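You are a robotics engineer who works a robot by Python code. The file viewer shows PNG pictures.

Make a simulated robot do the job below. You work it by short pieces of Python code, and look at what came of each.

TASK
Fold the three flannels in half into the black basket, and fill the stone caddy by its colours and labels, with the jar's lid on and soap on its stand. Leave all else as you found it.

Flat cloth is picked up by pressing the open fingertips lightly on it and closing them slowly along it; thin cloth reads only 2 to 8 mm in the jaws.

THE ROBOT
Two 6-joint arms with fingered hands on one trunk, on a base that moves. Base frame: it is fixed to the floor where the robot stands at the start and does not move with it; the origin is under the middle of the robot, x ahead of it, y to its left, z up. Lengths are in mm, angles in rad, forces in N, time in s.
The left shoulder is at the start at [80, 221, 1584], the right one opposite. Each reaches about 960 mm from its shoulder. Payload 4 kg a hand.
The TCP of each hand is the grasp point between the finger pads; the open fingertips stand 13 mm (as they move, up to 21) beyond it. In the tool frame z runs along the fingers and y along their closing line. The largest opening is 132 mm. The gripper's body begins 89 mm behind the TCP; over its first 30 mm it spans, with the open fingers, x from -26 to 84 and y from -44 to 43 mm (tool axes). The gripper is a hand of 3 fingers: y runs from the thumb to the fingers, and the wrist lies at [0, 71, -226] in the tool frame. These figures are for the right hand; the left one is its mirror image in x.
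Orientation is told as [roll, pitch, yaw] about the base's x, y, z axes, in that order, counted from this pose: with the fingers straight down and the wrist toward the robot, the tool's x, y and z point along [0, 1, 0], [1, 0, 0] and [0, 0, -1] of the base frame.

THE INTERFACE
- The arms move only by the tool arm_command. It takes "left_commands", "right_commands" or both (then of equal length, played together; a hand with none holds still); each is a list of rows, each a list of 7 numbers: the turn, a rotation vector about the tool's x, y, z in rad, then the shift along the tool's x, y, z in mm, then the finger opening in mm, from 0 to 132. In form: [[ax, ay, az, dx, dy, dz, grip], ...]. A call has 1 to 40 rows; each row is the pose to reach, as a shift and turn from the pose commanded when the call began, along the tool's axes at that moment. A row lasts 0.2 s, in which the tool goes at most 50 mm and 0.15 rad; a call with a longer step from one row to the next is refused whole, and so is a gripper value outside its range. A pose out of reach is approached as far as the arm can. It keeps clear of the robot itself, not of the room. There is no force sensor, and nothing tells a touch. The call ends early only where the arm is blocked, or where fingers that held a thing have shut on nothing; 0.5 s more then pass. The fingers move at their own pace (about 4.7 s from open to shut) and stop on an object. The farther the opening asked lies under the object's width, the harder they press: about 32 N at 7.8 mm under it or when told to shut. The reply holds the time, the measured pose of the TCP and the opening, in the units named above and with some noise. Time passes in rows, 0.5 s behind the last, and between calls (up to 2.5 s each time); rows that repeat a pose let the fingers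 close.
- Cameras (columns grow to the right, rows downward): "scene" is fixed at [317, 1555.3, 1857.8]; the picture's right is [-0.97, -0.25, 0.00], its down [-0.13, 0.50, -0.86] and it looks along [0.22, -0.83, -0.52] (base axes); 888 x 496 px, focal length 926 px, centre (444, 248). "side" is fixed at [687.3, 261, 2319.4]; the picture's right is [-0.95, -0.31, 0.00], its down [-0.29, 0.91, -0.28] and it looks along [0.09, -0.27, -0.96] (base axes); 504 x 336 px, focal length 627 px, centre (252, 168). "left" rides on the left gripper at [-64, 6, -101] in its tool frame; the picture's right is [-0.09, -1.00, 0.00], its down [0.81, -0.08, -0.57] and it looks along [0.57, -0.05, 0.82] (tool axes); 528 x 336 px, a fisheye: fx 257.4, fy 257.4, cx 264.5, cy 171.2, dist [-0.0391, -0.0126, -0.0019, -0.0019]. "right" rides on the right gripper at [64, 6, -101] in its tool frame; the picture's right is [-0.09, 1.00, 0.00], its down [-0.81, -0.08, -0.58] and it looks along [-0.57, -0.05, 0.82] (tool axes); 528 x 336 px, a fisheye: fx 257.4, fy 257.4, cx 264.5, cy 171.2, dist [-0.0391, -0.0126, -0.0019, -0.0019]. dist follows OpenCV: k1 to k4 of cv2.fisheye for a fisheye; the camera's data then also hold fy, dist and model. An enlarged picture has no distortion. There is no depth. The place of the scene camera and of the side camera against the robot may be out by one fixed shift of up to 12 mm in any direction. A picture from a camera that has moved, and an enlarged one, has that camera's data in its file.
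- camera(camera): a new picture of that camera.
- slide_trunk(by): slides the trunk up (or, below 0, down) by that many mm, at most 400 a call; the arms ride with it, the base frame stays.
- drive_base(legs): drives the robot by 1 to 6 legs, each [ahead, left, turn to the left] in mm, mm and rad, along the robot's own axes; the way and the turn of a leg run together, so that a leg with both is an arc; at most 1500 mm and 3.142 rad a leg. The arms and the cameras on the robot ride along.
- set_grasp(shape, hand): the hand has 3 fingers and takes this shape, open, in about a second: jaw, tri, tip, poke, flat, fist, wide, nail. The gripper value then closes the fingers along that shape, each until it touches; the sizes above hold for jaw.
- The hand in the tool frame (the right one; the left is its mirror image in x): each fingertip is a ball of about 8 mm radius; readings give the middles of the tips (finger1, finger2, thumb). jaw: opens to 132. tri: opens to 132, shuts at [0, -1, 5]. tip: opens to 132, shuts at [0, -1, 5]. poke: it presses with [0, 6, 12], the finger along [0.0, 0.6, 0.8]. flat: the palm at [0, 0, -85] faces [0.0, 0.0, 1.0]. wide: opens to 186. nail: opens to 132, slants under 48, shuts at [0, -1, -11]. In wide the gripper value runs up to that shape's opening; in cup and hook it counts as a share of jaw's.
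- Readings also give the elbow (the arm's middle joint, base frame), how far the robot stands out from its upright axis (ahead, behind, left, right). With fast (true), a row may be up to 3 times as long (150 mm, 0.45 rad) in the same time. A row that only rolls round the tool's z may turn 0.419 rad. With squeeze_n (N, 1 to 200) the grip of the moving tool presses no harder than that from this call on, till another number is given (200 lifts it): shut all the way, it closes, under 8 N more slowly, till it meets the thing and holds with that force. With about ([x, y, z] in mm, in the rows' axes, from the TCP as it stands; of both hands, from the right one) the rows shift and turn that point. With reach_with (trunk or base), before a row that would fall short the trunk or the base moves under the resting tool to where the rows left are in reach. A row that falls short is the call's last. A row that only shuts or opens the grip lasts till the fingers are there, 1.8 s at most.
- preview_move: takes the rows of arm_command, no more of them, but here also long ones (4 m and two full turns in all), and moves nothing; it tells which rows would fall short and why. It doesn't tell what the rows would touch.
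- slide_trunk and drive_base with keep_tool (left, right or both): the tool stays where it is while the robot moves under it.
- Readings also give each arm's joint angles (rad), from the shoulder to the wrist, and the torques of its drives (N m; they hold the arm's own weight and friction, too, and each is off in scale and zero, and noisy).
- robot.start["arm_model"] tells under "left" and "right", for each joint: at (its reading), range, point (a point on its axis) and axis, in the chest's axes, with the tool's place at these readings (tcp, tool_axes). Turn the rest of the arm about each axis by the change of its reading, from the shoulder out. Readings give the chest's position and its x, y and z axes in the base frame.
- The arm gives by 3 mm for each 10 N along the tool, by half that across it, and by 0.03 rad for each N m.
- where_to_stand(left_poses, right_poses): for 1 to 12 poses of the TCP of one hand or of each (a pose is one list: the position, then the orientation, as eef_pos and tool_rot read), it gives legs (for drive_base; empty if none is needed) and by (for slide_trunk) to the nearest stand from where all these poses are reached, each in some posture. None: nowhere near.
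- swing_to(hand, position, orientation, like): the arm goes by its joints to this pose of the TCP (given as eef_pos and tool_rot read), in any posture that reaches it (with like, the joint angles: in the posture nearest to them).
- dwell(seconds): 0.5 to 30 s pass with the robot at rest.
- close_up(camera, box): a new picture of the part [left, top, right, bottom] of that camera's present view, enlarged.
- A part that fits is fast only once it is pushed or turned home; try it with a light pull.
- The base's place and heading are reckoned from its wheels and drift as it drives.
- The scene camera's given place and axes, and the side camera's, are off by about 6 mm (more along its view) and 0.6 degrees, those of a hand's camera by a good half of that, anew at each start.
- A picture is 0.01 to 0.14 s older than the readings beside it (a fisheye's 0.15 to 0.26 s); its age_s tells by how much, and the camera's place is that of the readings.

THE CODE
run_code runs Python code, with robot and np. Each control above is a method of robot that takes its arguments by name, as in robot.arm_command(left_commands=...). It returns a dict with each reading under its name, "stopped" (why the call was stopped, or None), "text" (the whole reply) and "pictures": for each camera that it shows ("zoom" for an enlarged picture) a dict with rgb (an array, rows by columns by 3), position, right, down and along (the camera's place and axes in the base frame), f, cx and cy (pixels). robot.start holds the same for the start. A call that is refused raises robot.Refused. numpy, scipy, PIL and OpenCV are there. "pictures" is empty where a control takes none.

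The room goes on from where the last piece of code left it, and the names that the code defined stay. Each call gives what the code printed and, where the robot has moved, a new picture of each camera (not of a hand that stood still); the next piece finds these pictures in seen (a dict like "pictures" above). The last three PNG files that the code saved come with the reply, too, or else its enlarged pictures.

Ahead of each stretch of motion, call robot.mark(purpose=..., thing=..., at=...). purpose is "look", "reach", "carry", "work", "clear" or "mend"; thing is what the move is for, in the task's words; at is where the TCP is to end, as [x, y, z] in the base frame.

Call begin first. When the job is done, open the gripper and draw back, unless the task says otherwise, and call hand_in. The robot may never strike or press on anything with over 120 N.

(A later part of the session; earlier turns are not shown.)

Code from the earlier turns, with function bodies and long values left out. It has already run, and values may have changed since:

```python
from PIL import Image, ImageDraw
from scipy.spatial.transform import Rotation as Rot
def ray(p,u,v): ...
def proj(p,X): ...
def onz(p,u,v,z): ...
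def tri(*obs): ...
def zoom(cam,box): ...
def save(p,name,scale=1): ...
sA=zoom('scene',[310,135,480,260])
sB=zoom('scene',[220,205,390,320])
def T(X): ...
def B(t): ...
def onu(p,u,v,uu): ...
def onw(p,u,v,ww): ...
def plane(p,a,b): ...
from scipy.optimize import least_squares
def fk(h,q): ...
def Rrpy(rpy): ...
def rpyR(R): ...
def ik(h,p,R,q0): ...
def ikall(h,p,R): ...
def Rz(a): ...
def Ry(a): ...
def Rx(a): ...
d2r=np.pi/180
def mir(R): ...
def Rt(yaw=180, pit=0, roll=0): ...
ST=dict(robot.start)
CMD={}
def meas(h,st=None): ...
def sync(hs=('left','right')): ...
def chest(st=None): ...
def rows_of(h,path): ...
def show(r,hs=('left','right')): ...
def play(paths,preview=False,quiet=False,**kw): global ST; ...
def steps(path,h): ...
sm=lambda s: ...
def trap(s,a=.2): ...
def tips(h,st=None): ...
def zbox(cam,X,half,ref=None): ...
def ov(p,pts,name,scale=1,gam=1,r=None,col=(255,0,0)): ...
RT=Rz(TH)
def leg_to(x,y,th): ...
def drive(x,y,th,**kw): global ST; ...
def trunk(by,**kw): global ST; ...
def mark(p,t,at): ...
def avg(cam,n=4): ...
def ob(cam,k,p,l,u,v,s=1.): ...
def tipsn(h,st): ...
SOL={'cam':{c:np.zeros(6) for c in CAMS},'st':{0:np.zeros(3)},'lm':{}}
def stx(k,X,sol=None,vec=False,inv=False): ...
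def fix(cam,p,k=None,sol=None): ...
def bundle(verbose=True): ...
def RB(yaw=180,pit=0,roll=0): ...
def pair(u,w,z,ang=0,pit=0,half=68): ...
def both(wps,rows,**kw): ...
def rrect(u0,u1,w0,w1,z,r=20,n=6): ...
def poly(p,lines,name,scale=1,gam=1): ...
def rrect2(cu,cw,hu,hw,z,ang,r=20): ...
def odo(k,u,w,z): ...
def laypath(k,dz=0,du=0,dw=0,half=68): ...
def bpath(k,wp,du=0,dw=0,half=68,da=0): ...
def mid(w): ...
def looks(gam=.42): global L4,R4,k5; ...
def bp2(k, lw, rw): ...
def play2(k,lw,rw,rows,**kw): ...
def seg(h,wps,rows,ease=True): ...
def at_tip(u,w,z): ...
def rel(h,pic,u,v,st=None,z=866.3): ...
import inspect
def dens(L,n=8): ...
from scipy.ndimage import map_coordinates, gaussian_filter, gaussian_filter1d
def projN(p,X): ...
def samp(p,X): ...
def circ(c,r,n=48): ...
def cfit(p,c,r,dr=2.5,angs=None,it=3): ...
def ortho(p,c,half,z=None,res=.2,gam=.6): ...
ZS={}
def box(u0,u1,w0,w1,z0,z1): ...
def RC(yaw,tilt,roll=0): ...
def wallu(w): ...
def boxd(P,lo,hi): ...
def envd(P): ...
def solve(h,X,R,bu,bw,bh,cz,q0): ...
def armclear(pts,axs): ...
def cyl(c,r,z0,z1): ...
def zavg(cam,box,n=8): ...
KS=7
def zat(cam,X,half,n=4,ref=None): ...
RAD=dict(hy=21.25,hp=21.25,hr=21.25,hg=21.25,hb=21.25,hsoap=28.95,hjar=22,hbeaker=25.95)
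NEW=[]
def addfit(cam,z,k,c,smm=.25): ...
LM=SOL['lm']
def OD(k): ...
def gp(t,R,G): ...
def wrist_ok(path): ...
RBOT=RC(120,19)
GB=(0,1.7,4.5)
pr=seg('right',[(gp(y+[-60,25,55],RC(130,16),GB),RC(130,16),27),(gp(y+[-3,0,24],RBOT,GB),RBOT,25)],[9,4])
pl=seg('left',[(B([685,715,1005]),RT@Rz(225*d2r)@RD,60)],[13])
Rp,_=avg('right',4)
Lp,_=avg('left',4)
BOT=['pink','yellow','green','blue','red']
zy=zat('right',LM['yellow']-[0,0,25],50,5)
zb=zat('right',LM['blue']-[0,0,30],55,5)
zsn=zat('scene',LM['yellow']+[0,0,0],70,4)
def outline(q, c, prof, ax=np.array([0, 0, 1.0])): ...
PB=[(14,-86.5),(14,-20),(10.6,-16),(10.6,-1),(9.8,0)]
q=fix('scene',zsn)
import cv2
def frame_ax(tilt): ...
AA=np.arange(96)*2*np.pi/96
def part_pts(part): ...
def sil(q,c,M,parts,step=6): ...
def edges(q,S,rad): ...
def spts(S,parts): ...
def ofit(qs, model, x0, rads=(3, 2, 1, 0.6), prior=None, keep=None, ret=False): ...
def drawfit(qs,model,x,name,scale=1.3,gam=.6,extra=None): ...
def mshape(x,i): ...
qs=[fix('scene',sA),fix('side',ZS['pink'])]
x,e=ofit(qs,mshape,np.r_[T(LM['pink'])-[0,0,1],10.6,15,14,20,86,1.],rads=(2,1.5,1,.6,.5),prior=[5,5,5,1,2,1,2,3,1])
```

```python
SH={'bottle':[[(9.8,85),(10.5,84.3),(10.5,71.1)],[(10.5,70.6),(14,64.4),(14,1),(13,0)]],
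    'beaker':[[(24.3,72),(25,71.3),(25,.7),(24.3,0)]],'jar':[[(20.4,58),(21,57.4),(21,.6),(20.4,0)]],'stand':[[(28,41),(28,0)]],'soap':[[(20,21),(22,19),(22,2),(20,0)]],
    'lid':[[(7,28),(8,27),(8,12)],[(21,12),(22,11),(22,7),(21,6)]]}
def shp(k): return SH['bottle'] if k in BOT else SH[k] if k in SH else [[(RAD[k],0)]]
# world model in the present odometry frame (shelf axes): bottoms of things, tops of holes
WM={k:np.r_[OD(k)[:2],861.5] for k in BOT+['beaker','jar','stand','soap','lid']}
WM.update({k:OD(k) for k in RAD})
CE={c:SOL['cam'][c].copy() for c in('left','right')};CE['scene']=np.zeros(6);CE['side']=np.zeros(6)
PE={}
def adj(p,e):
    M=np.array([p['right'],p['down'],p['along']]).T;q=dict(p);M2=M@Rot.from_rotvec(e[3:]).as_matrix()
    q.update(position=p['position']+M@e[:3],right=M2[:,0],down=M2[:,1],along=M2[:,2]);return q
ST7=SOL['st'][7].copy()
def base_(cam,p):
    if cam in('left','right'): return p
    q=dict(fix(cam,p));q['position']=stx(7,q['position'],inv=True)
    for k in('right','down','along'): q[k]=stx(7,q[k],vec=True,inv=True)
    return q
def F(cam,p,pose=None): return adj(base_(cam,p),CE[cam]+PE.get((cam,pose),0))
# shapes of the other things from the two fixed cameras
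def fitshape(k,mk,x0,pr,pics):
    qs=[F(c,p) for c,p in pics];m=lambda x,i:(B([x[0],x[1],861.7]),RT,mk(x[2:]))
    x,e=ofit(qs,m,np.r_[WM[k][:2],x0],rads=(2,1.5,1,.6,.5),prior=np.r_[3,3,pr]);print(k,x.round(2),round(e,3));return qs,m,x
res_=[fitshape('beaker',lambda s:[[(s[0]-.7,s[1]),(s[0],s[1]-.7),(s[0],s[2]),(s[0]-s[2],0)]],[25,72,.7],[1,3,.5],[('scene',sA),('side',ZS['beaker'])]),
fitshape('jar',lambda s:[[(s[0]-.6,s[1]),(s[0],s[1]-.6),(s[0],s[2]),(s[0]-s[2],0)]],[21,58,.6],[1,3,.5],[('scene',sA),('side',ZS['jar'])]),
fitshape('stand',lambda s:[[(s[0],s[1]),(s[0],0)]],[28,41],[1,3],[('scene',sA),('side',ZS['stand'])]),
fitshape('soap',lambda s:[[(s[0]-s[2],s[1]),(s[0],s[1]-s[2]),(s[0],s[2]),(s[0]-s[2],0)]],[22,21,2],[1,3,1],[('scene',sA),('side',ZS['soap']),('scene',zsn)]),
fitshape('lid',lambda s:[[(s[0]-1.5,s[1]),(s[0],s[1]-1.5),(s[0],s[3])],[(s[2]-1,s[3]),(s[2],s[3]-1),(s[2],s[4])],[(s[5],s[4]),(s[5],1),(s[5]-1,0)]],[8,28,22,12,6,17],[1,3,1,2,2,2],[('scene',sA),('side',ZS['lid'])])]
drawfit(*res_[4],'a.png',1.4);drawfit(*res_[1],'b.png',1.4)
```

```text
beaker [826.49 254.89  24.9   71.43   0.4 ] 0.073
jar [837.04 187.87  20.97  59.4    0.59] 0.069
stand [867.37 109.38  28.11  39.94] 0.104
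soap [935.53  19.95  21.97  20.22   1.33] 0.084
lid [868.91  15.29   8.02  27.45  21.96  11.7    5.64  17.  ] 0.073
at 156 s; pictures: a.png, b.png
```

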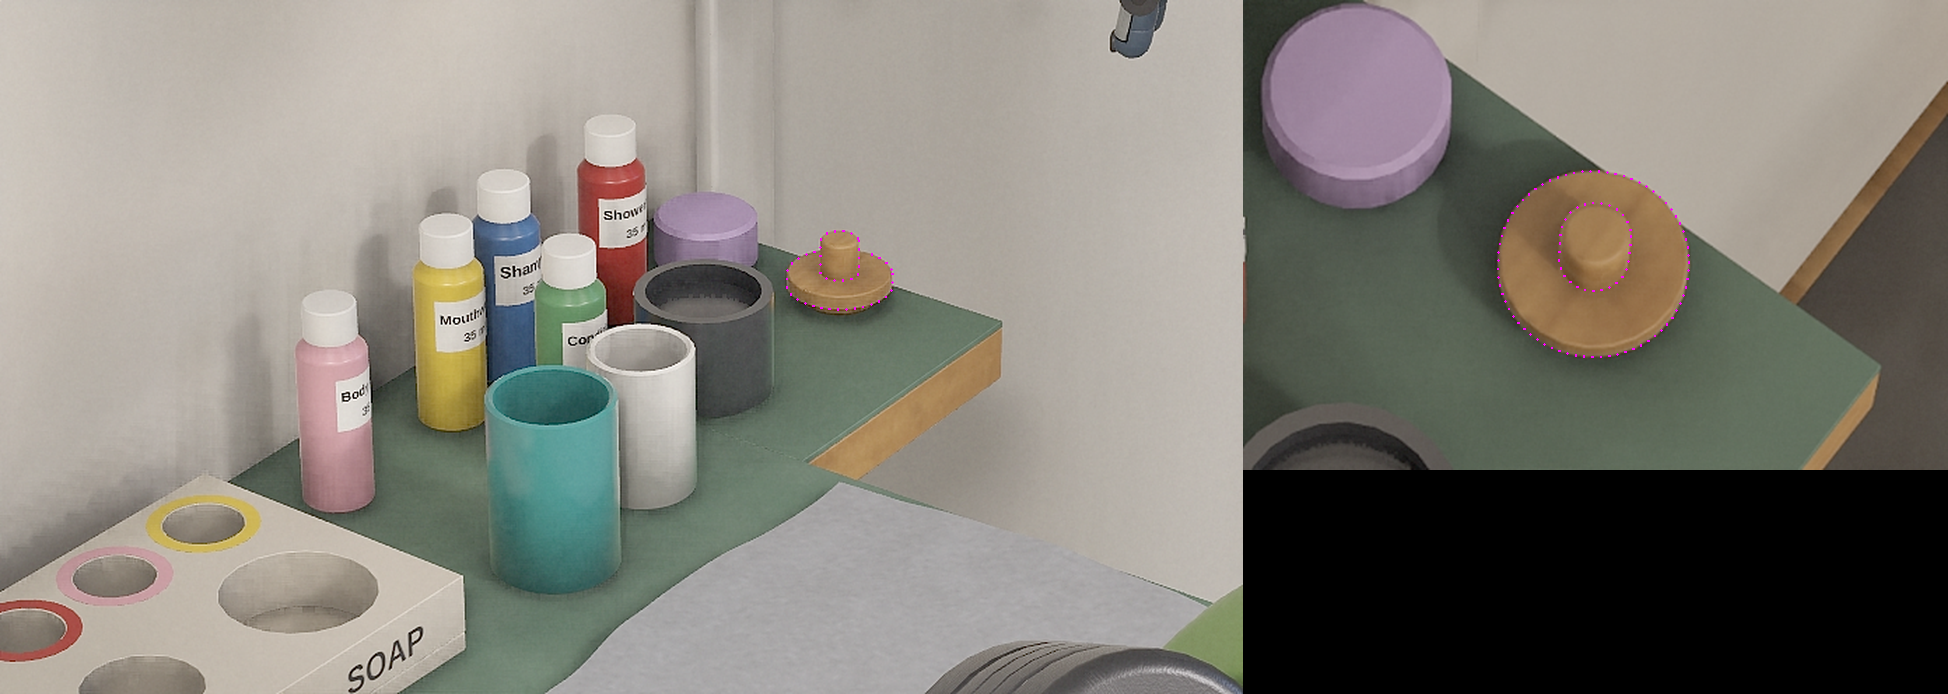

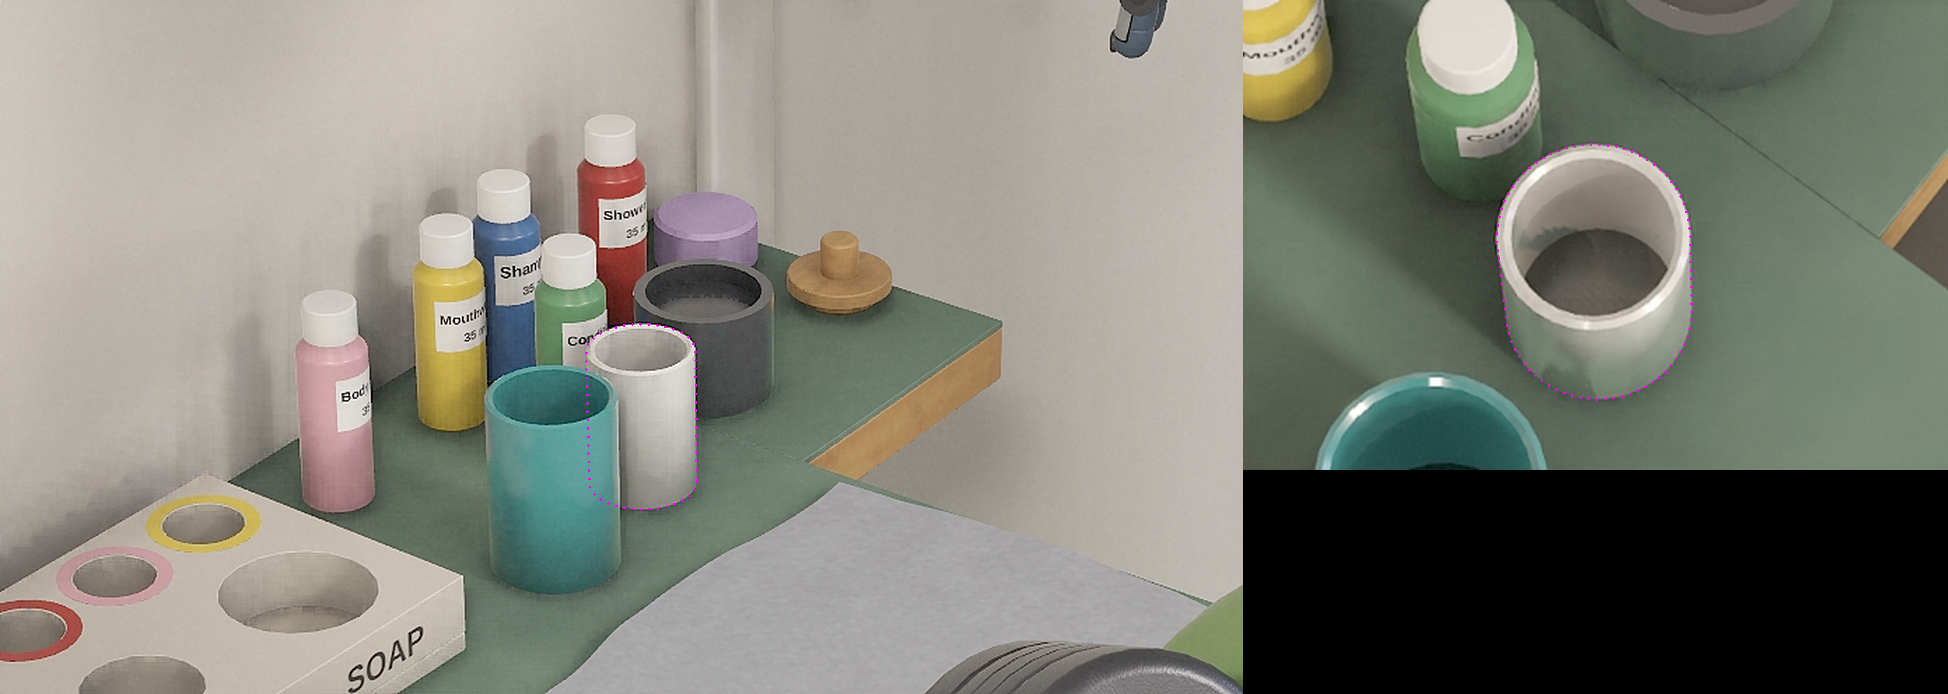

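```python
SH.update(beaker=[[(24.3,72),(25,71.3),(25,.5),(24.5,0)]],jar=[[(20.4,60),(21,59.4),(21,.6),(20.4,0)]],stand=[[(28,40),(28,0)]],soap=[[(20.5,20),(22,18.5),(22,1.5),(20.5,0)]],lid=[[(6.5,28),(8,26.5),(8,12)],[(21,12),(22,11),(22,6)]])
for k,r_ in zip(['beaker','jar','stand','soap','lid'],res_): WM[k][:2]=r_[2][:2]
def zat(cam,t,half,n=4,pose=None):
    X=B(t);p=robot.camera(camera=cam)['pictures'][cam];q=F(cam,p,pose);c=proj(q,X);H,Wd=p['rgb'].shape[:2]
    hw=max(half*q['f']/np.linalg.norm(X-q['position']),Wd/14);hh=min(hw*(H/Wd if cam in('scene','side') else 1),H/2-1)
    x0=float(np.clip(c[0]-hw,0,Wd-2*hw));y0=float(np.clip(c[1]-hh,0,H-2*hh))
    return zavg(cam,[x0,y0,x0+2*hw,y0+2*hh],n)
OB2=[]
def grab(cam,pose,p,k,d0=(0,0,0),rads=(3,2,1,.6),keep=None,add=True):
    q=F(cam,p,pose);m=lambda x,i:(B(x),RT,shp(k))
    x,e=ofit([q],m,WM[k]+d0,rads=rads,prior=[4,4,4] if cam in('left','right') else [4,4,.05],keep=keep)
    c,M,parts=m(x,0);sc=q['f']/np.linalg.norm(c-q['position']);S=sil(q,c,M,parts);P=spts(S,parts);ee,n,w=edges(q,S,max(2,.6*sc))
    r=((projN(q,c+P@M.T)-ee)*n).sum(1)/sc;w=w*(np.abs(r)<.35)
    if add: OB2.append((cam,pose,p,k,P,ee,n,w,sc))
    print(cam,pose,k,(x-WM[k]).round(1),round(e,2),'inl',round((w>.3).mean(),2));return q,m,x
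for k in ZS: grab('side',0,ZS[k],k,rads=(2,1,.6))
for k in ['pink','yellow','blue','red','green','beaker','jar','stand','soap','lid']: grab('scene',0,sA,k,rads=(1.5,1,.6))
for k in RAD: grab('scene',0,sB,k,rads=(1.5,1,.6))
for cam,z,k,c,r,e in NEW: grab(cam,0,z,k,rads=(2,1,.6))
G1={}
for k,h,dz in [('yellow',55,50),('blue',55,50),('red',55,45),('green',25,80),('soap',32,10),('hy',32,0),('hp',30,0),('hr',30,0),('hsoap',40,0),('hjar',35,0),('hbeaker',35,0)]:
    z=zat('right',WM[k]+[0,0,dz],h);G1[k]=grab('right',1,z,k,d0=(1.5,1.5,0) if k[0]!='h' else (0,0,0))
for k in ['hb','hg','hr','hp','hy','hbeaker','hjar','hsoap']: grab('left',1,zat('left',WM[k],35),k)
ims=[]
for k in ['yellow','blue','red','green','soap','hy']:
    q,m,x=G1[k];drawfit([q],m,x,'t.png',1);ims.append(np.array(Image.open('t.png')))
Image.fromarray(np.vstack([np.hstack(ims[:3]),np.hstack(ims[3:])])).save('a.png')
```

```text
side 0 hy [ 0.1  0.  -0. ] 0.07 inl 1.0
side 0 hp [-0. -0.  0.] 0.07 inl 1.0
side 0 hr [-0.1  0.  -0. ] 0.07 inl 0.93
side 0 hg [-0.  0.  0.] 0.03 inl 0.65
side 0 hb [-0.  0.  0.] 0.04 inl 0.88
side 0 hsoap [ 0.1 -0.  -0. ] 0.08 inl 0.98
side 0 hjar [ 0. -0. -0.] 0.08 inl 0.99
side 0 hbeaker [ 0.1  0.  -0. ] 0.08 inl 0.97
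side 0 pink [ 0.5  0.2 -0. ] 0.08 inl 1.0
side 0 yellow [ 0.7 -0.3  0. ] 0.06 inl 0.98
side 0 green [ 0.4 -0.3  0. ] 0.06 inl 0.88
side 0 blue [ 0.7 -0.4  0. ] 0.08 inl 0.93
side 0 red [ 0.2 -0.1  0. ] 0.09 inl 0.96
side 0 beaker [-0.1  0.1 -0. ] 0.1 inl 0.97
side 0 jar [-0.  0. -0.] 0.08 inl 0.99
side 0 stand [ 0.1 -0.1  0. ] 0.08 inl 0.86
side 0 soap [ 0.  -0.1  0. ] 0.08 inl 0.97
side 0 lid [-0.  0. -0.] 0.08 inl 0.96
scene 0 pink [ 0.6 -0.1  0. ] 0.11 inl 0.85
scene 0 yellow [ 0.6 -0.3 -0. ] 0.13 inl 0.86
scene 0 blue [ 0.5 -0.6 -0. ] 0.0 inl 0.52
scene 0 red [-0.2  0.1 -0. ] 0.14 inl 0.63
scene 0 green [ 0.4 -0.4  0. ] 0.13 inl 0.7
scene 0 beaker [-0.2  0.2 -0. ] 0.13 inl 0.81
scene 0 jar [-0.3  0.5 -0. ] 0.08 inl 0.57
scene 0 stand [-0.1 -0.3  0. ] 0.12 inl 0.48
scene 0 soap [ 0.6 -0.9  0. ] 0.14 inl 0.77
scene 0 lid [-0.1  0.3 -0. ] 0.14 inl 0.96
scene 0 hy [ 0.1 -0.1 -0. ] 0.1 inl 1.0
scene 0 hp [ 0.  -0.2  0. ] 0.08 inl 0.81
scene 0 hr [-0.1 -0.1  0. ] 0.12 inl 1.0
scene 0 hg [-0.1 -0.1  0. ] 0.11 inl 1.0
scene 0 hb [ 0.  -0.2  0. ] 0.1 inl 1.0
scene 0 hsoap [-0.3  0.4 -0. ] 0.11 inl 1.0
scene 0 hjar [-0.2  0.1  0. ] 0.02 inl 1.0
scene 0 hbeaker [-0.   0.1  0. ] 0.01 inl 1.0
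right 0 hy [ 1.4  0.  -1. ] 0.0 inl 0.97
right 0 hp [-3.  -0.6  2.2] 0.12 inl 0.91
right 0 hr [-1.  -0.3  0.8] 0.06 inl 1.0
right 0 hg [-2.  -1.   1.6] 0.06 inl 1.0
right 0 hsoap [ 0.1  0.  -0.1] 0.13 inl 0.83
right 0 hjar [-0.5 -0.2  0.5] 0.08 inl 0.98
left 0 hb [ 0.1 -0.  -0.1] 0.0 inl 1.0
left 0 hg [-0.6  0.2  0.5] 0.0 inl 1.0
left 0 hr [ 0.4 -0.3 -0.3] 0.0 inl 1.0
left 0 hbeaker [-0.  -0.1 -0.1] 0.08 inl 0.95
scene 0 hb [ 0.1 -0.2  0. ] 0.1 inl 1.0
scene 0 hg [-0.1  0.   0. ] 0.11 inl 1.0
scene 0 hr [-0.1  0.1  0. ] 0.06 inl 1.0
scene 0 hp [0. 0. 0.] 0.14 inl 0.95
scene 0 hbeaker [-0.1  0.3 -0. ] 0.05 inl 0.99
scene 0 hjar [-0.2  0.2 -0. ] 0.04 inl 1.0
right 1 yellow [1.4 1.7 0.8] 0.06 inl 0.82
right 1 blue [2.1 1.8 0.1] 0.13 inl 0.84
right 1 red [1.  2.5 0.6] 0.21 inl 0.58
right 1 green [ 1.7  1.9 -0.2] 0.05 inl 1.0
right 1 soap [0.8 3.7 2. ] 0.3 inl 0.51
right 1 hy [1.1 0.5 0.9] 0.07 inl 0.97
right 1 hp [ 0.6 -1.3  1.8] 0.08 inl 0.96
right 1 hr [ 1.  -0.1  1. ] 0.1 inl 1.0
right 1 hsoap [ 1.6  1.5 -0.3] 0.12 inl 0.99
right 1 hjar [ 1.6  3.7 -1.3] 0.32 inl 1.0
right 1 hbeaker [ 1.6  5.  -1.6] 0.0 inl 0.67
left 1 hb [ 35.4 -25.3 -28.2] 0.0 inl 0.3
left 1 hg [-1.3 -1.4  0.4] 0.03 inl 0.34
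left 1 hr [ 32.3 -34.3 -25.7] 0.01 inl 0.29
left 1 hp [-1.6 -1.1  0.6] 0.02 inl 0.27
left 1 hy [ 34.8 -50.4 -27.2] 0.06 inl 0.21
left 1 hbeaker [1.4 4.1 0.4] 0.09 inl 1.0
left 1 hjar [ 2.8  2.3 -1. ] 0.08 inl 1.0
left 1 hsoap [ 3.7  0.8 -1.5] 0.14 inl 0.94
at 156 s; pictures: t.png, a.png
```

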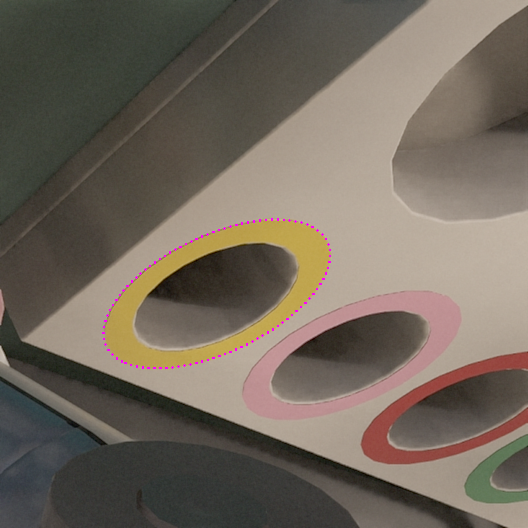

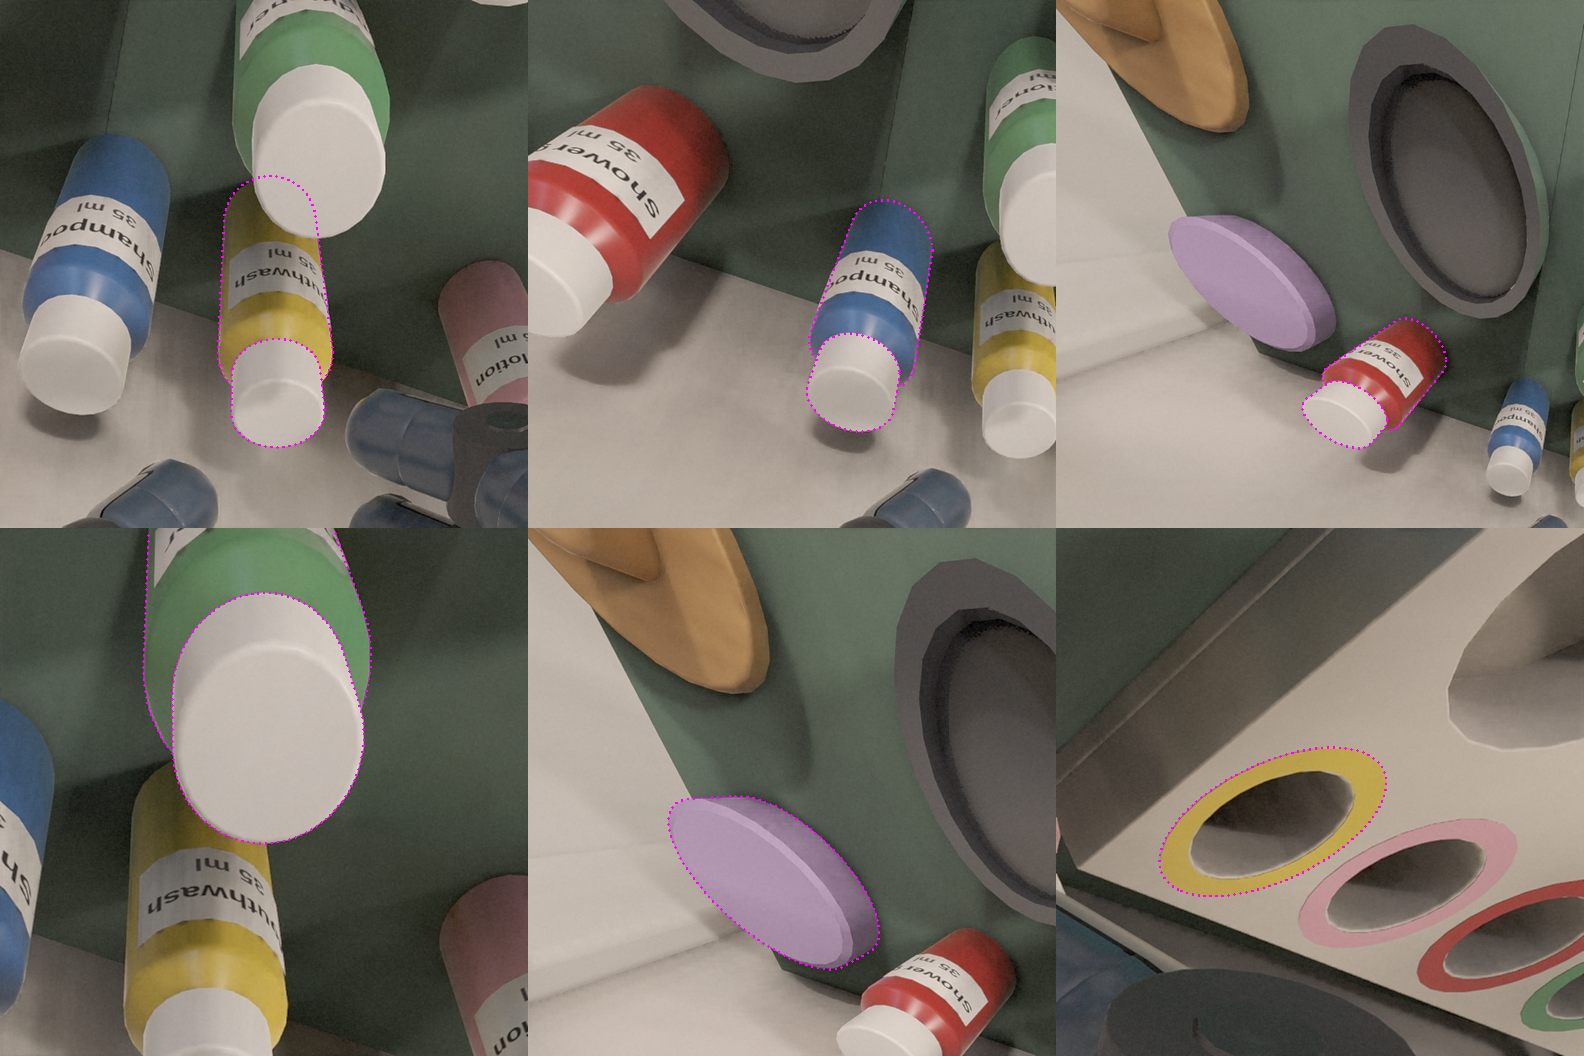

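```python
OB2[:]=[o for o in OB2 if not(o[0]=='left' and o[1]==1 and o[3] in('hb','hg','hr','hp','hy'))]
ZT,ZC=861.5,893.1
def joint(verbose=True,regrab=True):
    global ZT,ZC
    ks=list(WM);ps=sorted({(o[0],o[1]) for o in OB2 if o[0] in('left','right')});cams=['left','right','scene','side']
    x0=np.r_[np.concatenate([CE[c] for c in cams]),np.concatenate([PE.get(p,np.zeros(6)) for p in ps]),np.concatenate([WM[k][:2] for k in ks]),ZT,ZC]
    bs=[base_(o[0],o[2]) for o in OB2]
    def un(x):
        ce={c:x[6*i:6*i+6] for i,c in enumerate(cams)};o=24;pe={p:x[o+6*i:o+6*i+6] for i,p in enumerate(ps)};o+=6*len(ps)
        return ce,pe,{k:np.r_[x[o+2*i:o+2*i+2],x[-1] if k in RAD else x[-2]] for i,k in enumerate(ks)}
    def f(x,split=False):
        ce,pe,wm=un(x);r=[]
        for (cam,pose,p,k,P,e,n,w,sc),b in zip(OB2,bs):
            q=adj(b,ce[cam]+pe.get((cam,pose),0))
            r.append(w*((projN(q,B(wm[k])+P@RT.T)-e)*n).sum(1)/sc/(.15*np.sqrt(max(w.sum(),12)/4)))
        if split: return r
        for c in cams: r.append(ce[c]/(np.r_[[3]*3,[.006]*3] if c in('left','right') else np.r_[[6]*3,[.004]*3]))
        for p in ps: r.append(pe[p]/np.r_[[.35]*3,[.001]*3])
        r.append([(x[-1]-x[-2]-32)/1.,(x[-2]-861)/2])
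        return np.concatenate(r)
    sc=np.r_[np.tile([1,1,1,.003,.003,.003],4+len(ps)),np.ones(2*len(ks)+2)]
    s=least_squares(f,x0,x_scale=sc,loss='soft_l1',max_nfev=10)
    ce,pe,wm=un(s.x);CE.update(ce);PE.update(pe);WM.update(wm);ZT,ZC=s.x[-2:]
    if verbose:
        sd=np.sqrt(np.diag(np.linalg.inv(s.jac.T@s.jac)))
        for i,c in enumerate(cams): print(c,(CE[c]*[1,1,1,1e3,1e3,1e3]).round(1),'sd',(sd[6*i:6*i+6]*[1,1,1,1e3,1e3,1e3]).round(1))
        print({p:(PE[p]*[1,1,1,1e3,1e3,1e3]).round(1).tolist() for p in ps});print('ZT,ZC',ZT,ZC,sd[-2:])
        print([(o[0],o[1],o[3],round(float(np.linalg.norm(r)),1)) for o,r in zip(OB2,f(s.x,True)) if np.linalg.norm(r)>3])
        print({k:WM[k][:2].round(1).tolist() for k in WM})
def reedge():
    for i,(cam,pose,p,k,P,e,n,w,sc) in enumerate(OB2):
        q=F(cam,p,pose);c=B(WM[k]);parts=shp(k);S=sil(q,c,RT,parts);P=spts(S,parts);ee,n,w=edges(q,S,max(2,.9*sc))
        r=((projN(q,c+P@RT.T)-ee)*n).sum(1)/sc;w=w*(np.abs(r)<.7);OB2[i]=(cam,pose,p,k,P,ee,n,w,sc)
import time;t0=time.time()
joint(False);reedge();joint();print(time.time()-t0)
```

```text
left [-1.6  2.  -3.3 -5.1  1.4  0.5] sd [1.6 1.3 1.7 1.6 1.4 1.9]
right [-0.2 -0.1  5.4  9.4 10.3  2.8] sd [0.8 1.4 1.5 1.6 1.5 1.5]
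scene [ 5.5 -6.7 -3.9 -2.9 -3.1 -5.7] sd [2.9 1.9 1.8 0.6 1.6 1.1]
side [-0.  -3.4 -0.2 -2.6 -1.  -4.1] sd [1.5 1.9 2.  1.1 1.  1.7]
{('left', 0): [0.9, -0.2, -0.1, 0.5, 0.3, -0.6], ('left', 1): [-2.2, 0.2, 0.0, -0.7, -0.2, 0.6], ('right', 0): [0.0, 0.6, 0.1, -1.0, 0.1, -0.4], ('right', 1): [-0.0, -0.6, -0.1, 1.6, 0.1, 0.5]}
ZT,ZC 862.2980269727365 893.4002516718966 [1.84 1.84]
[('scene', 0, 'pink', 3.0), ('scene', 0, 'blue', 3.2), ('scene', 0, 'red', 3.7), ('scene', 0, 'stand', 3.9), ('scene', 0, 'soap', 3.0), ('right', 0, 'hy', 3.7), ('right', 0, 'hp', 3.5), ('right', 0, 'hsoap', 3.2), ('right', 1, 'blue', 3.2), ('right', 1, 'red', 3.9), ('right', 1, 'soap', 3.9), ('right', 1, 'hp', 3.1), ('right', 1, 'hsoap', 3.1), ('right', 1, 'hjar', 4.4), ('right', 1, 'hbeaker', 5.1)]
{'pink': [925.7, 268.4], 'yellow': [932.4, 191.9], 'green': [883.4, 176.2], 'blue': [939.9, 148.1], 'red': [937.8, 83.0], 'beaker': [826.8, 256.3], 'jar': [837.6, 189.4], 'stand': [868.3, 111.0], 'soap': [936.9, 22.0], 'lid': [870.1, 17.2], 'hy': [914.8, 354.5], 'hp': [914.5, 402.5], 'hr': [914.2, 450.5], 'hg': [913.9, 498.4], 'hb': [913.7, 546.3], 'hsoap': [853.6, 370.1], 'hjar': [853.1, 453.2], 'hbeaker': [852.6, 533.1]}
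2.917323350906372
at 156 s; pictures: none, as the robot has not moved
```

```python
def sph(q,X,r,n=60):
    d=X-q['position'];d/=np.linalg.norm(d);e1=np.cross(d,[0,0,1.]);e1/=np.linalg.norm(e1);e2=np.cross(d,e1);a=np.arange(n)*2*np.pi/n
    return X+r*(np.cos(a)[:,None]*e1+np.sin(a)[:,None]*e2)
rs=[robot.camera(camera='right') for _ in range(6)];print(rs[0].keys())
p,R=meas('right');tp=np.mean([x['right_fingertips'] for x in rs],0) if 'right_fingertips' in rs[0] else np.array(ST['right_fingertips']);print(tp,[x.get('right_fingertips') for x in rs[:3]],[x.get('right_eef_pos') for x in rs])
z=zat('right',T(p),45);q=F('right',z,1)
poly(q,[sph(q,p+R@t,8) for t in tp],'a.png',2,.6)
```

```text
dict_keys(['stopped', 'text', 'taken', 'pictures'])
[[ 12.3  20.6   4.6]
 [-11.9  20.1   5.7]
 [  0.2 -21.9   4.4]] [None, None, None] [None, None, None, None, None, None]
at 156 s; pictures: a.png
```

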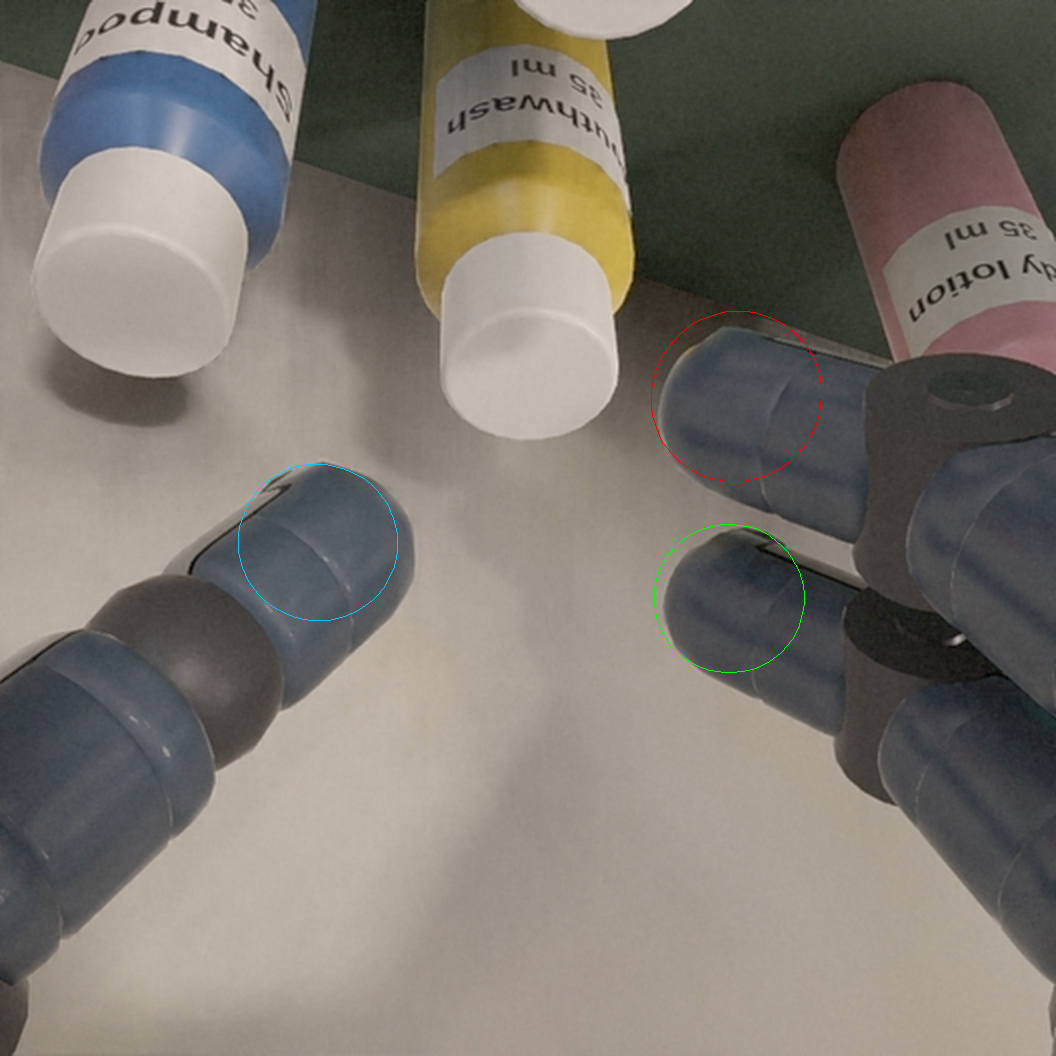

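```python
TIPOB=[(z,p+R@t,np.array(uv)/2) for t,uv in zip(tp,[(742,410),(738,603),(331,546)])]
src=inspect.getsource(joint).replace("        if split: return r\n","        if split: return r\n        for zz,X,uv in TIPOB:\n            q=adj(zz,ce['right']);r.append((proj(q,X)-uv)/(.3*q['f']/np.linalg.norm(X-q['position'])))\n")
exec(src,globals());JSRC=src
joint(False);reedge();joint()
q=F('right',z,None);poly(q,[sph(q,p+R@t,8) for t in tp]+outline(q,B(WM['yellow']),[(10.5,84.3),(10.5,71)]),'a.png',2,.6)
```

```text
left [-1.3  2.6 -2.1 -4.9  0.8  1.3] sd [1.7 0.9 0.8 1.6 1.4 1.8]
right [-1.1 -1.4  5.3  9.6  9.4  3.5] sd [0.3 0.3 0.9 1.6 1.3 1.4]
scene [ 3.9 -7.1 -3.1 -3.2 -2.1 -5.3] sd [2.5 1.4 1.2 0.6 1.4 1. ]
side [ 0.2 -3.9  0.8 -2.4 -0.7 -2.9] sd [1.5 1.8 0.9 1.1 1.  1.5]
{('left', 0): [1.0, -0.2, -0.1, 0.5, 0.2, -0.7], ('left', 1): [-2.8, 0.3, 0.1, -0.7, -0.2, 0.8], ('right', 0): [0.4, 0.6, 0.2, -1.5, 0.4, -0.3], ('right', 1): [-0.2, -0.1, -0.0, 1.3, -0.1, 0.5]}
ZT,ZC 861.6321074202332 892.7322308731335 [0.73 0.73]
[('side', 0, 'stand', 3.1), ('scene', 0, 'pink', 3.1), ('scene', 0, 'blue', 3.3), ('scene', 0, 'red', 3.5), ('scene', 0, 'green', 3.2), ('scene', 0, 'stand', 3.3), ('scene', 0, 'soap', 3.3), ('right', 0, 'hy', 3.7), ('right', 0, 'hp', 3.3), ('right', 0, 'hsoap', 3.2), ('right', 1, 'blue', 3.3), ('right', 1, 'red', 3.4), ('right', 1, 'soap', 3.2), ('right', 1, 'hp', 3.1), ('right', 1, 'hsoap', 3.0), ('right', 1, 'hjar', 4.6), ('right', 1, 'hbeaker', 4.9)]
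{'pink': [925.9, 267.1], 'yellow': [932.5, 190.6], 'green': [883.4, 175.0], 'blue': [939.9, 146.8], 'red': [937.8, 81.8], 'beaker': [827.0, 255.2], 'jar': [837.7, 188.3], 'stand': [868.3, 109.9], 'soap': [936.8, 20.7], 'lid': [870.0, 16.1], 'hy': [915.1, 353.3], 'hp': [914.9, 401.3], 'hr': [914.7, 449.3], 'hg': [914.4, 497.2], 'hb': [914.2, 545.1], 'hsoap': [853.9, 369.0], 'hjar': [853.6, 452.0], 'hbeaker': [853.1, 532.0]}
at 156 s; pictures: a.png
```

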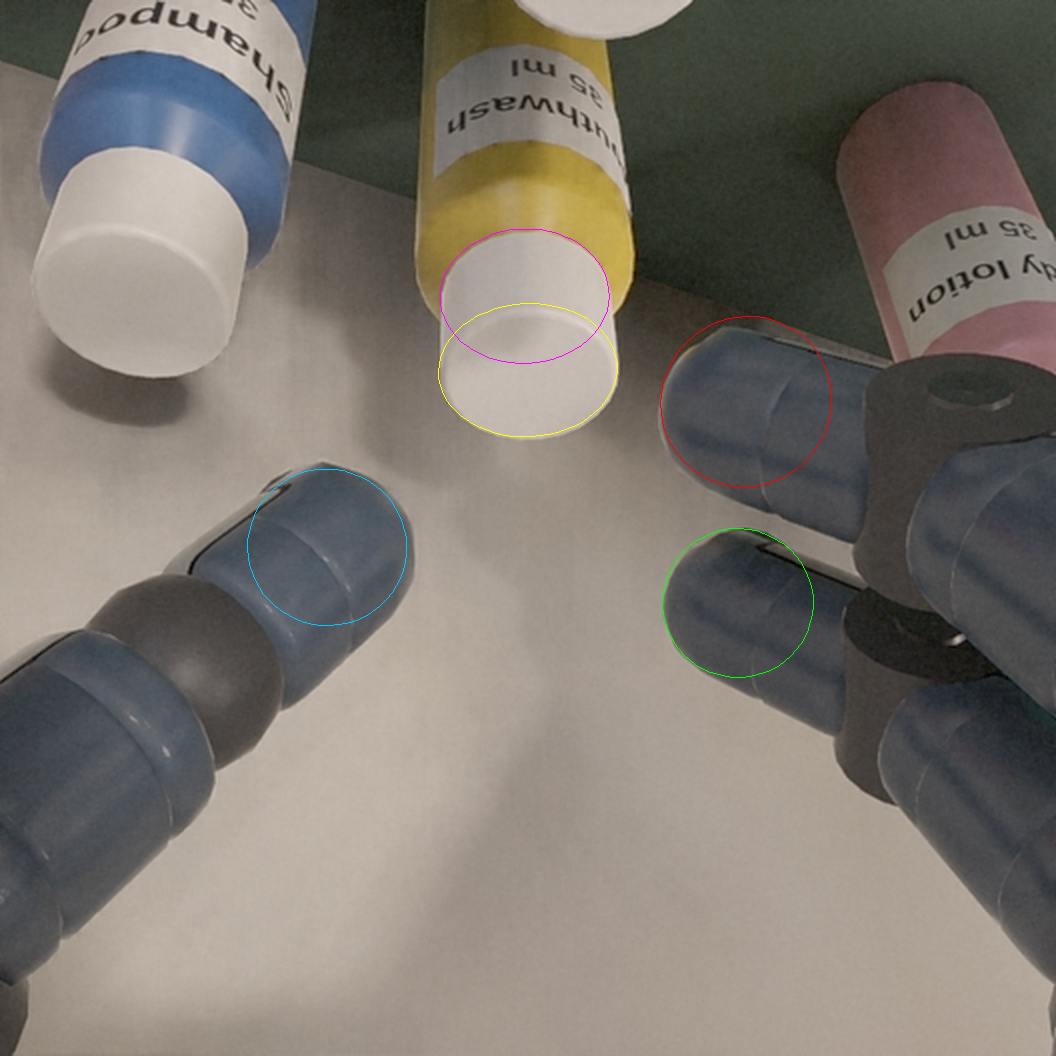

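```python
def go(wps,rows,h='right',hold=0,check=True,**kw):
    pa=seg(h,wps,rows);pa+=[pa[-1]]*hold
    s=steps(pa,h);assert s[0]<49.9 and s[1]<.149,s
    if check and h=='right':
        c=wrist_ok(pa);print('clear,margin',c);assert c[0]>4,c
    return play({h:pa},**kw)
def Gat(G): p,R=meas('right');return T(p+R@np.array(G))
tgt=WM['yellow']+[0,0,78]
mark('reach','yellow bottle',gp(tgt,RBOT,GB))
r=go([(gp(tgt+[0,0,16],RBOT,GB),RBOT,24),(gp(tgt,RBOT,GB),RBOT,24)],[2,2])
print(Gat(GB)-tgt)
z=zat('right',tgt-[0,0,20],50);q=F('right',z);p,R=meas('right')
poly(q,[sph(q,p+R@t,8) for t in np.array(ST['right_fingertips'])]+outline(q,B(WM['yellow']),[(10.5,84.3),(10.5,71)]),'a.png',2,.6)
z2_=zat('scene',tgt,60);ov(z2_,[],'b.png',1.3,.7)
```

```text
clear,margin (np.float64(71.5), np.float64(0.82))
t 157.3 stopped: None base [382.3, 366.2, -0.367] chest z 1463.6
  right T [931.96 189.76 944.6 ] err [-0.14  1.35  0.71] rot [-0.004, -0.001, 0.004] w 22.9 tips [[12.3, 20.6, 4.6], [-11.9, 20.1, 5.7], [-0.5, -20.4, 4.0]] 
     q [0.08, 0.403, 0.0, 1.353, -0.443, -1.124, -1.997] tq [1.11, 16.92, -0.47, 7.13, -0.33, 0.67, 0.08]
[-0.14  1.33  0.71]
at 158 s; pictures: scene, right, side, a.png, b.png
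```

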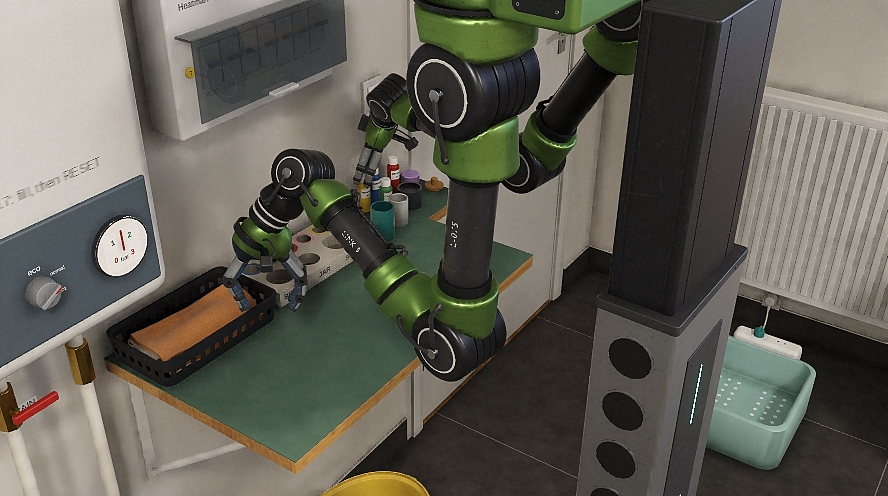

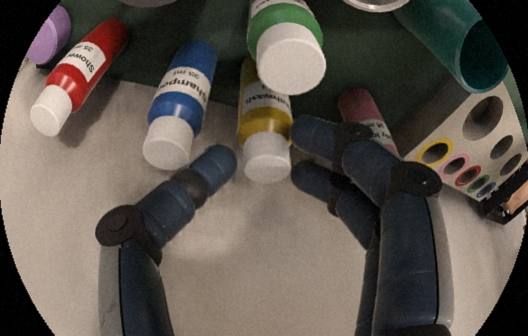

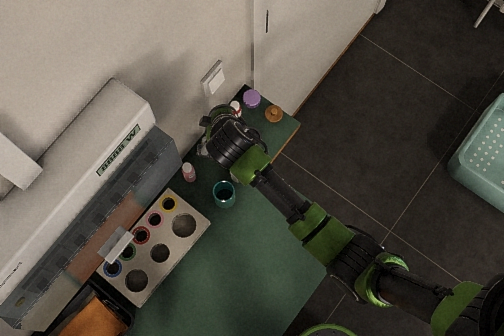

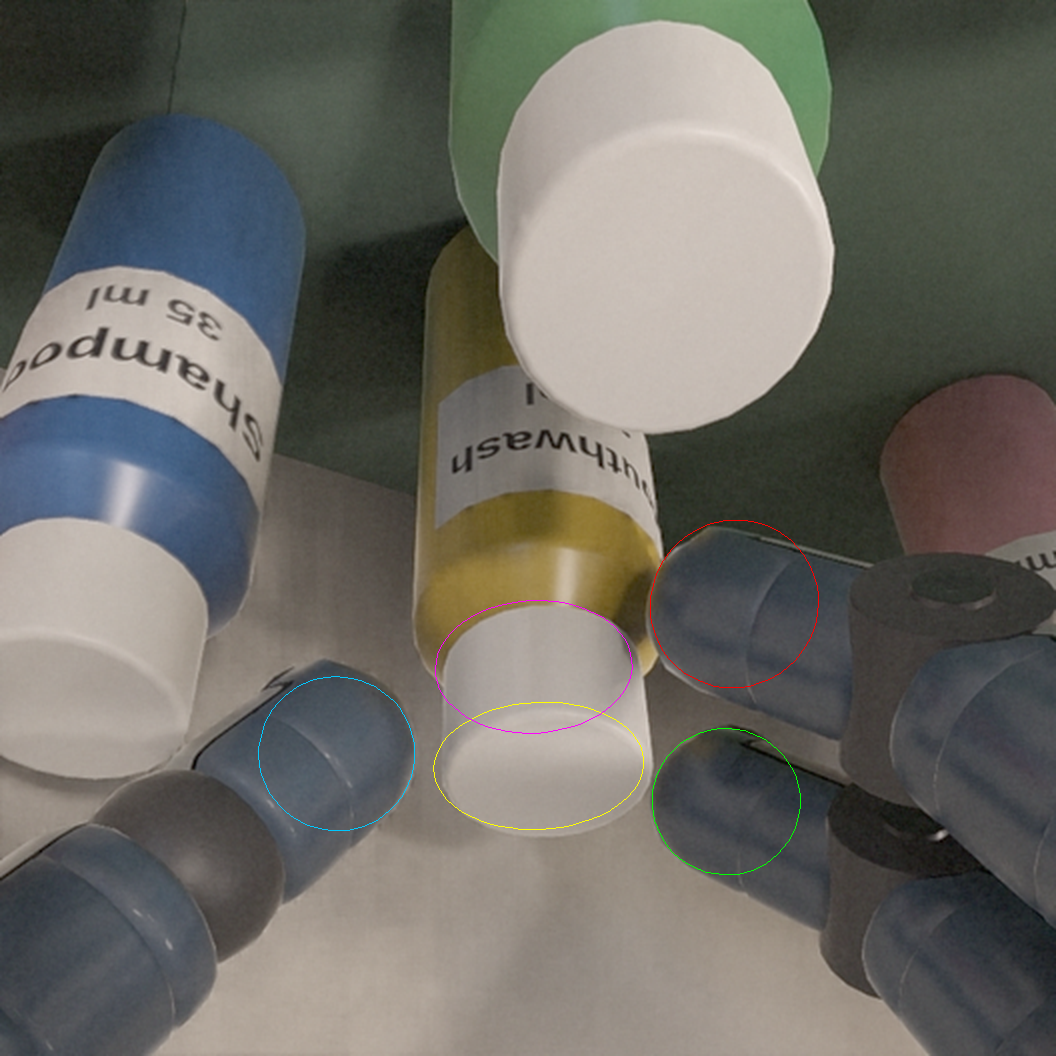

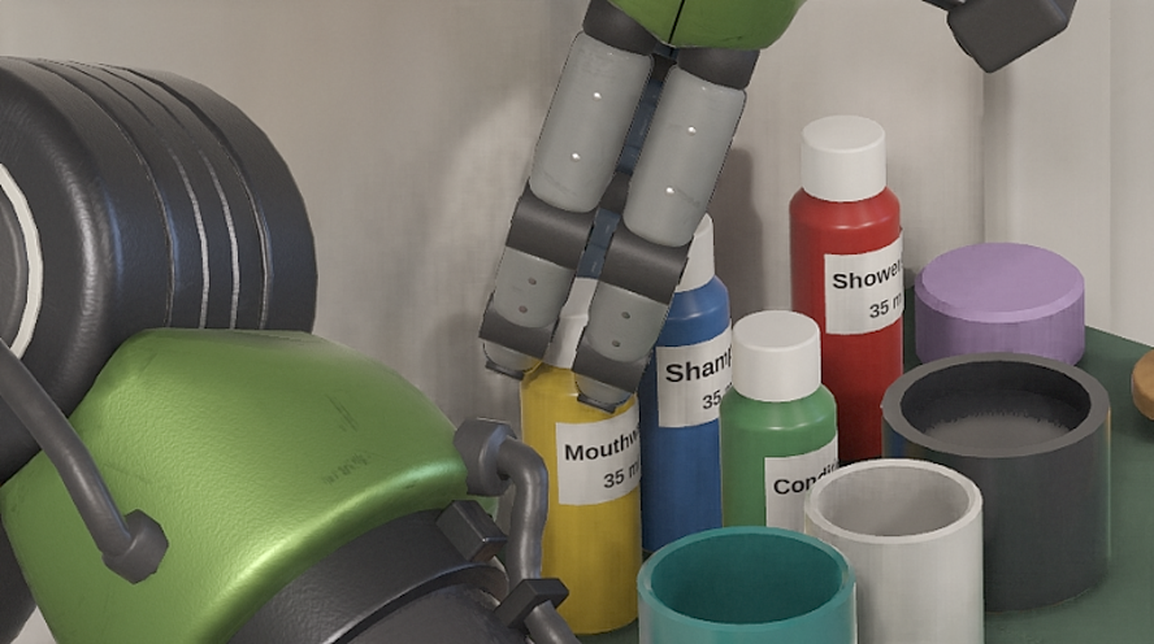

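```python
def shut(n,g=0,h='right',rows=1):
    return play({h:[(CMD[h][0],CMD[h][1],g)]*rows},squeeze_n=n)
def pose_fit(k,qs,b0,t0=(0,0),rads=(3,2,1,.6,.5),prior=(4,4,4,.1,.1),keep=None):
    m=lambda x,i:(B(x[:3]),frame_ax(x[3:5]),shp(k))
    x,e=ofit(qs,m,np.r_[b0,t0],rads=rads,prior=prior,keep=keep);return m,x,e
mark('work','yellow bottle',CMD['right'][0])
r=shut(8)
z=zat('right',tgt-[0,0,20],50);q=F('right',z)
z2_=zat('scene',tgt-[0,0,30],60);q2=F('scene',z2_)
m,x,e=pose_fit('yellow',[q,q2],WM['yellow']);print(x[:3]-WM['yellow'],x[3:]/d2r,e)
drawfit([q,q2],m,x,'a.png',1.3)
```

```text
t 158.8 stopped: None base [382.3, 366.2, -0.367] chest z 1463.6
  right T [931.94 189.54 944.1 ] err [-0.16  1.12  0.21] rot [-0.004, -0.001, 0.002] w 12.4 tips [[12.5, 15.4, 4.6], [-12.9, 14.1, 6.4], [-0.5, -15.5, 4.4]] 
     q [0.08, 0.403, 0.0, 1.353, -0.443, -1.122, -1.997] tq [0.57, 17.57, -0.19, 8.24, -0.17, 0.61, 0.07]
[-0.4   0.93  0.89] [ 0.27 -0.2 ] 0.068670437450049
at 159 s; pictures: scene, right, side, a.png
```

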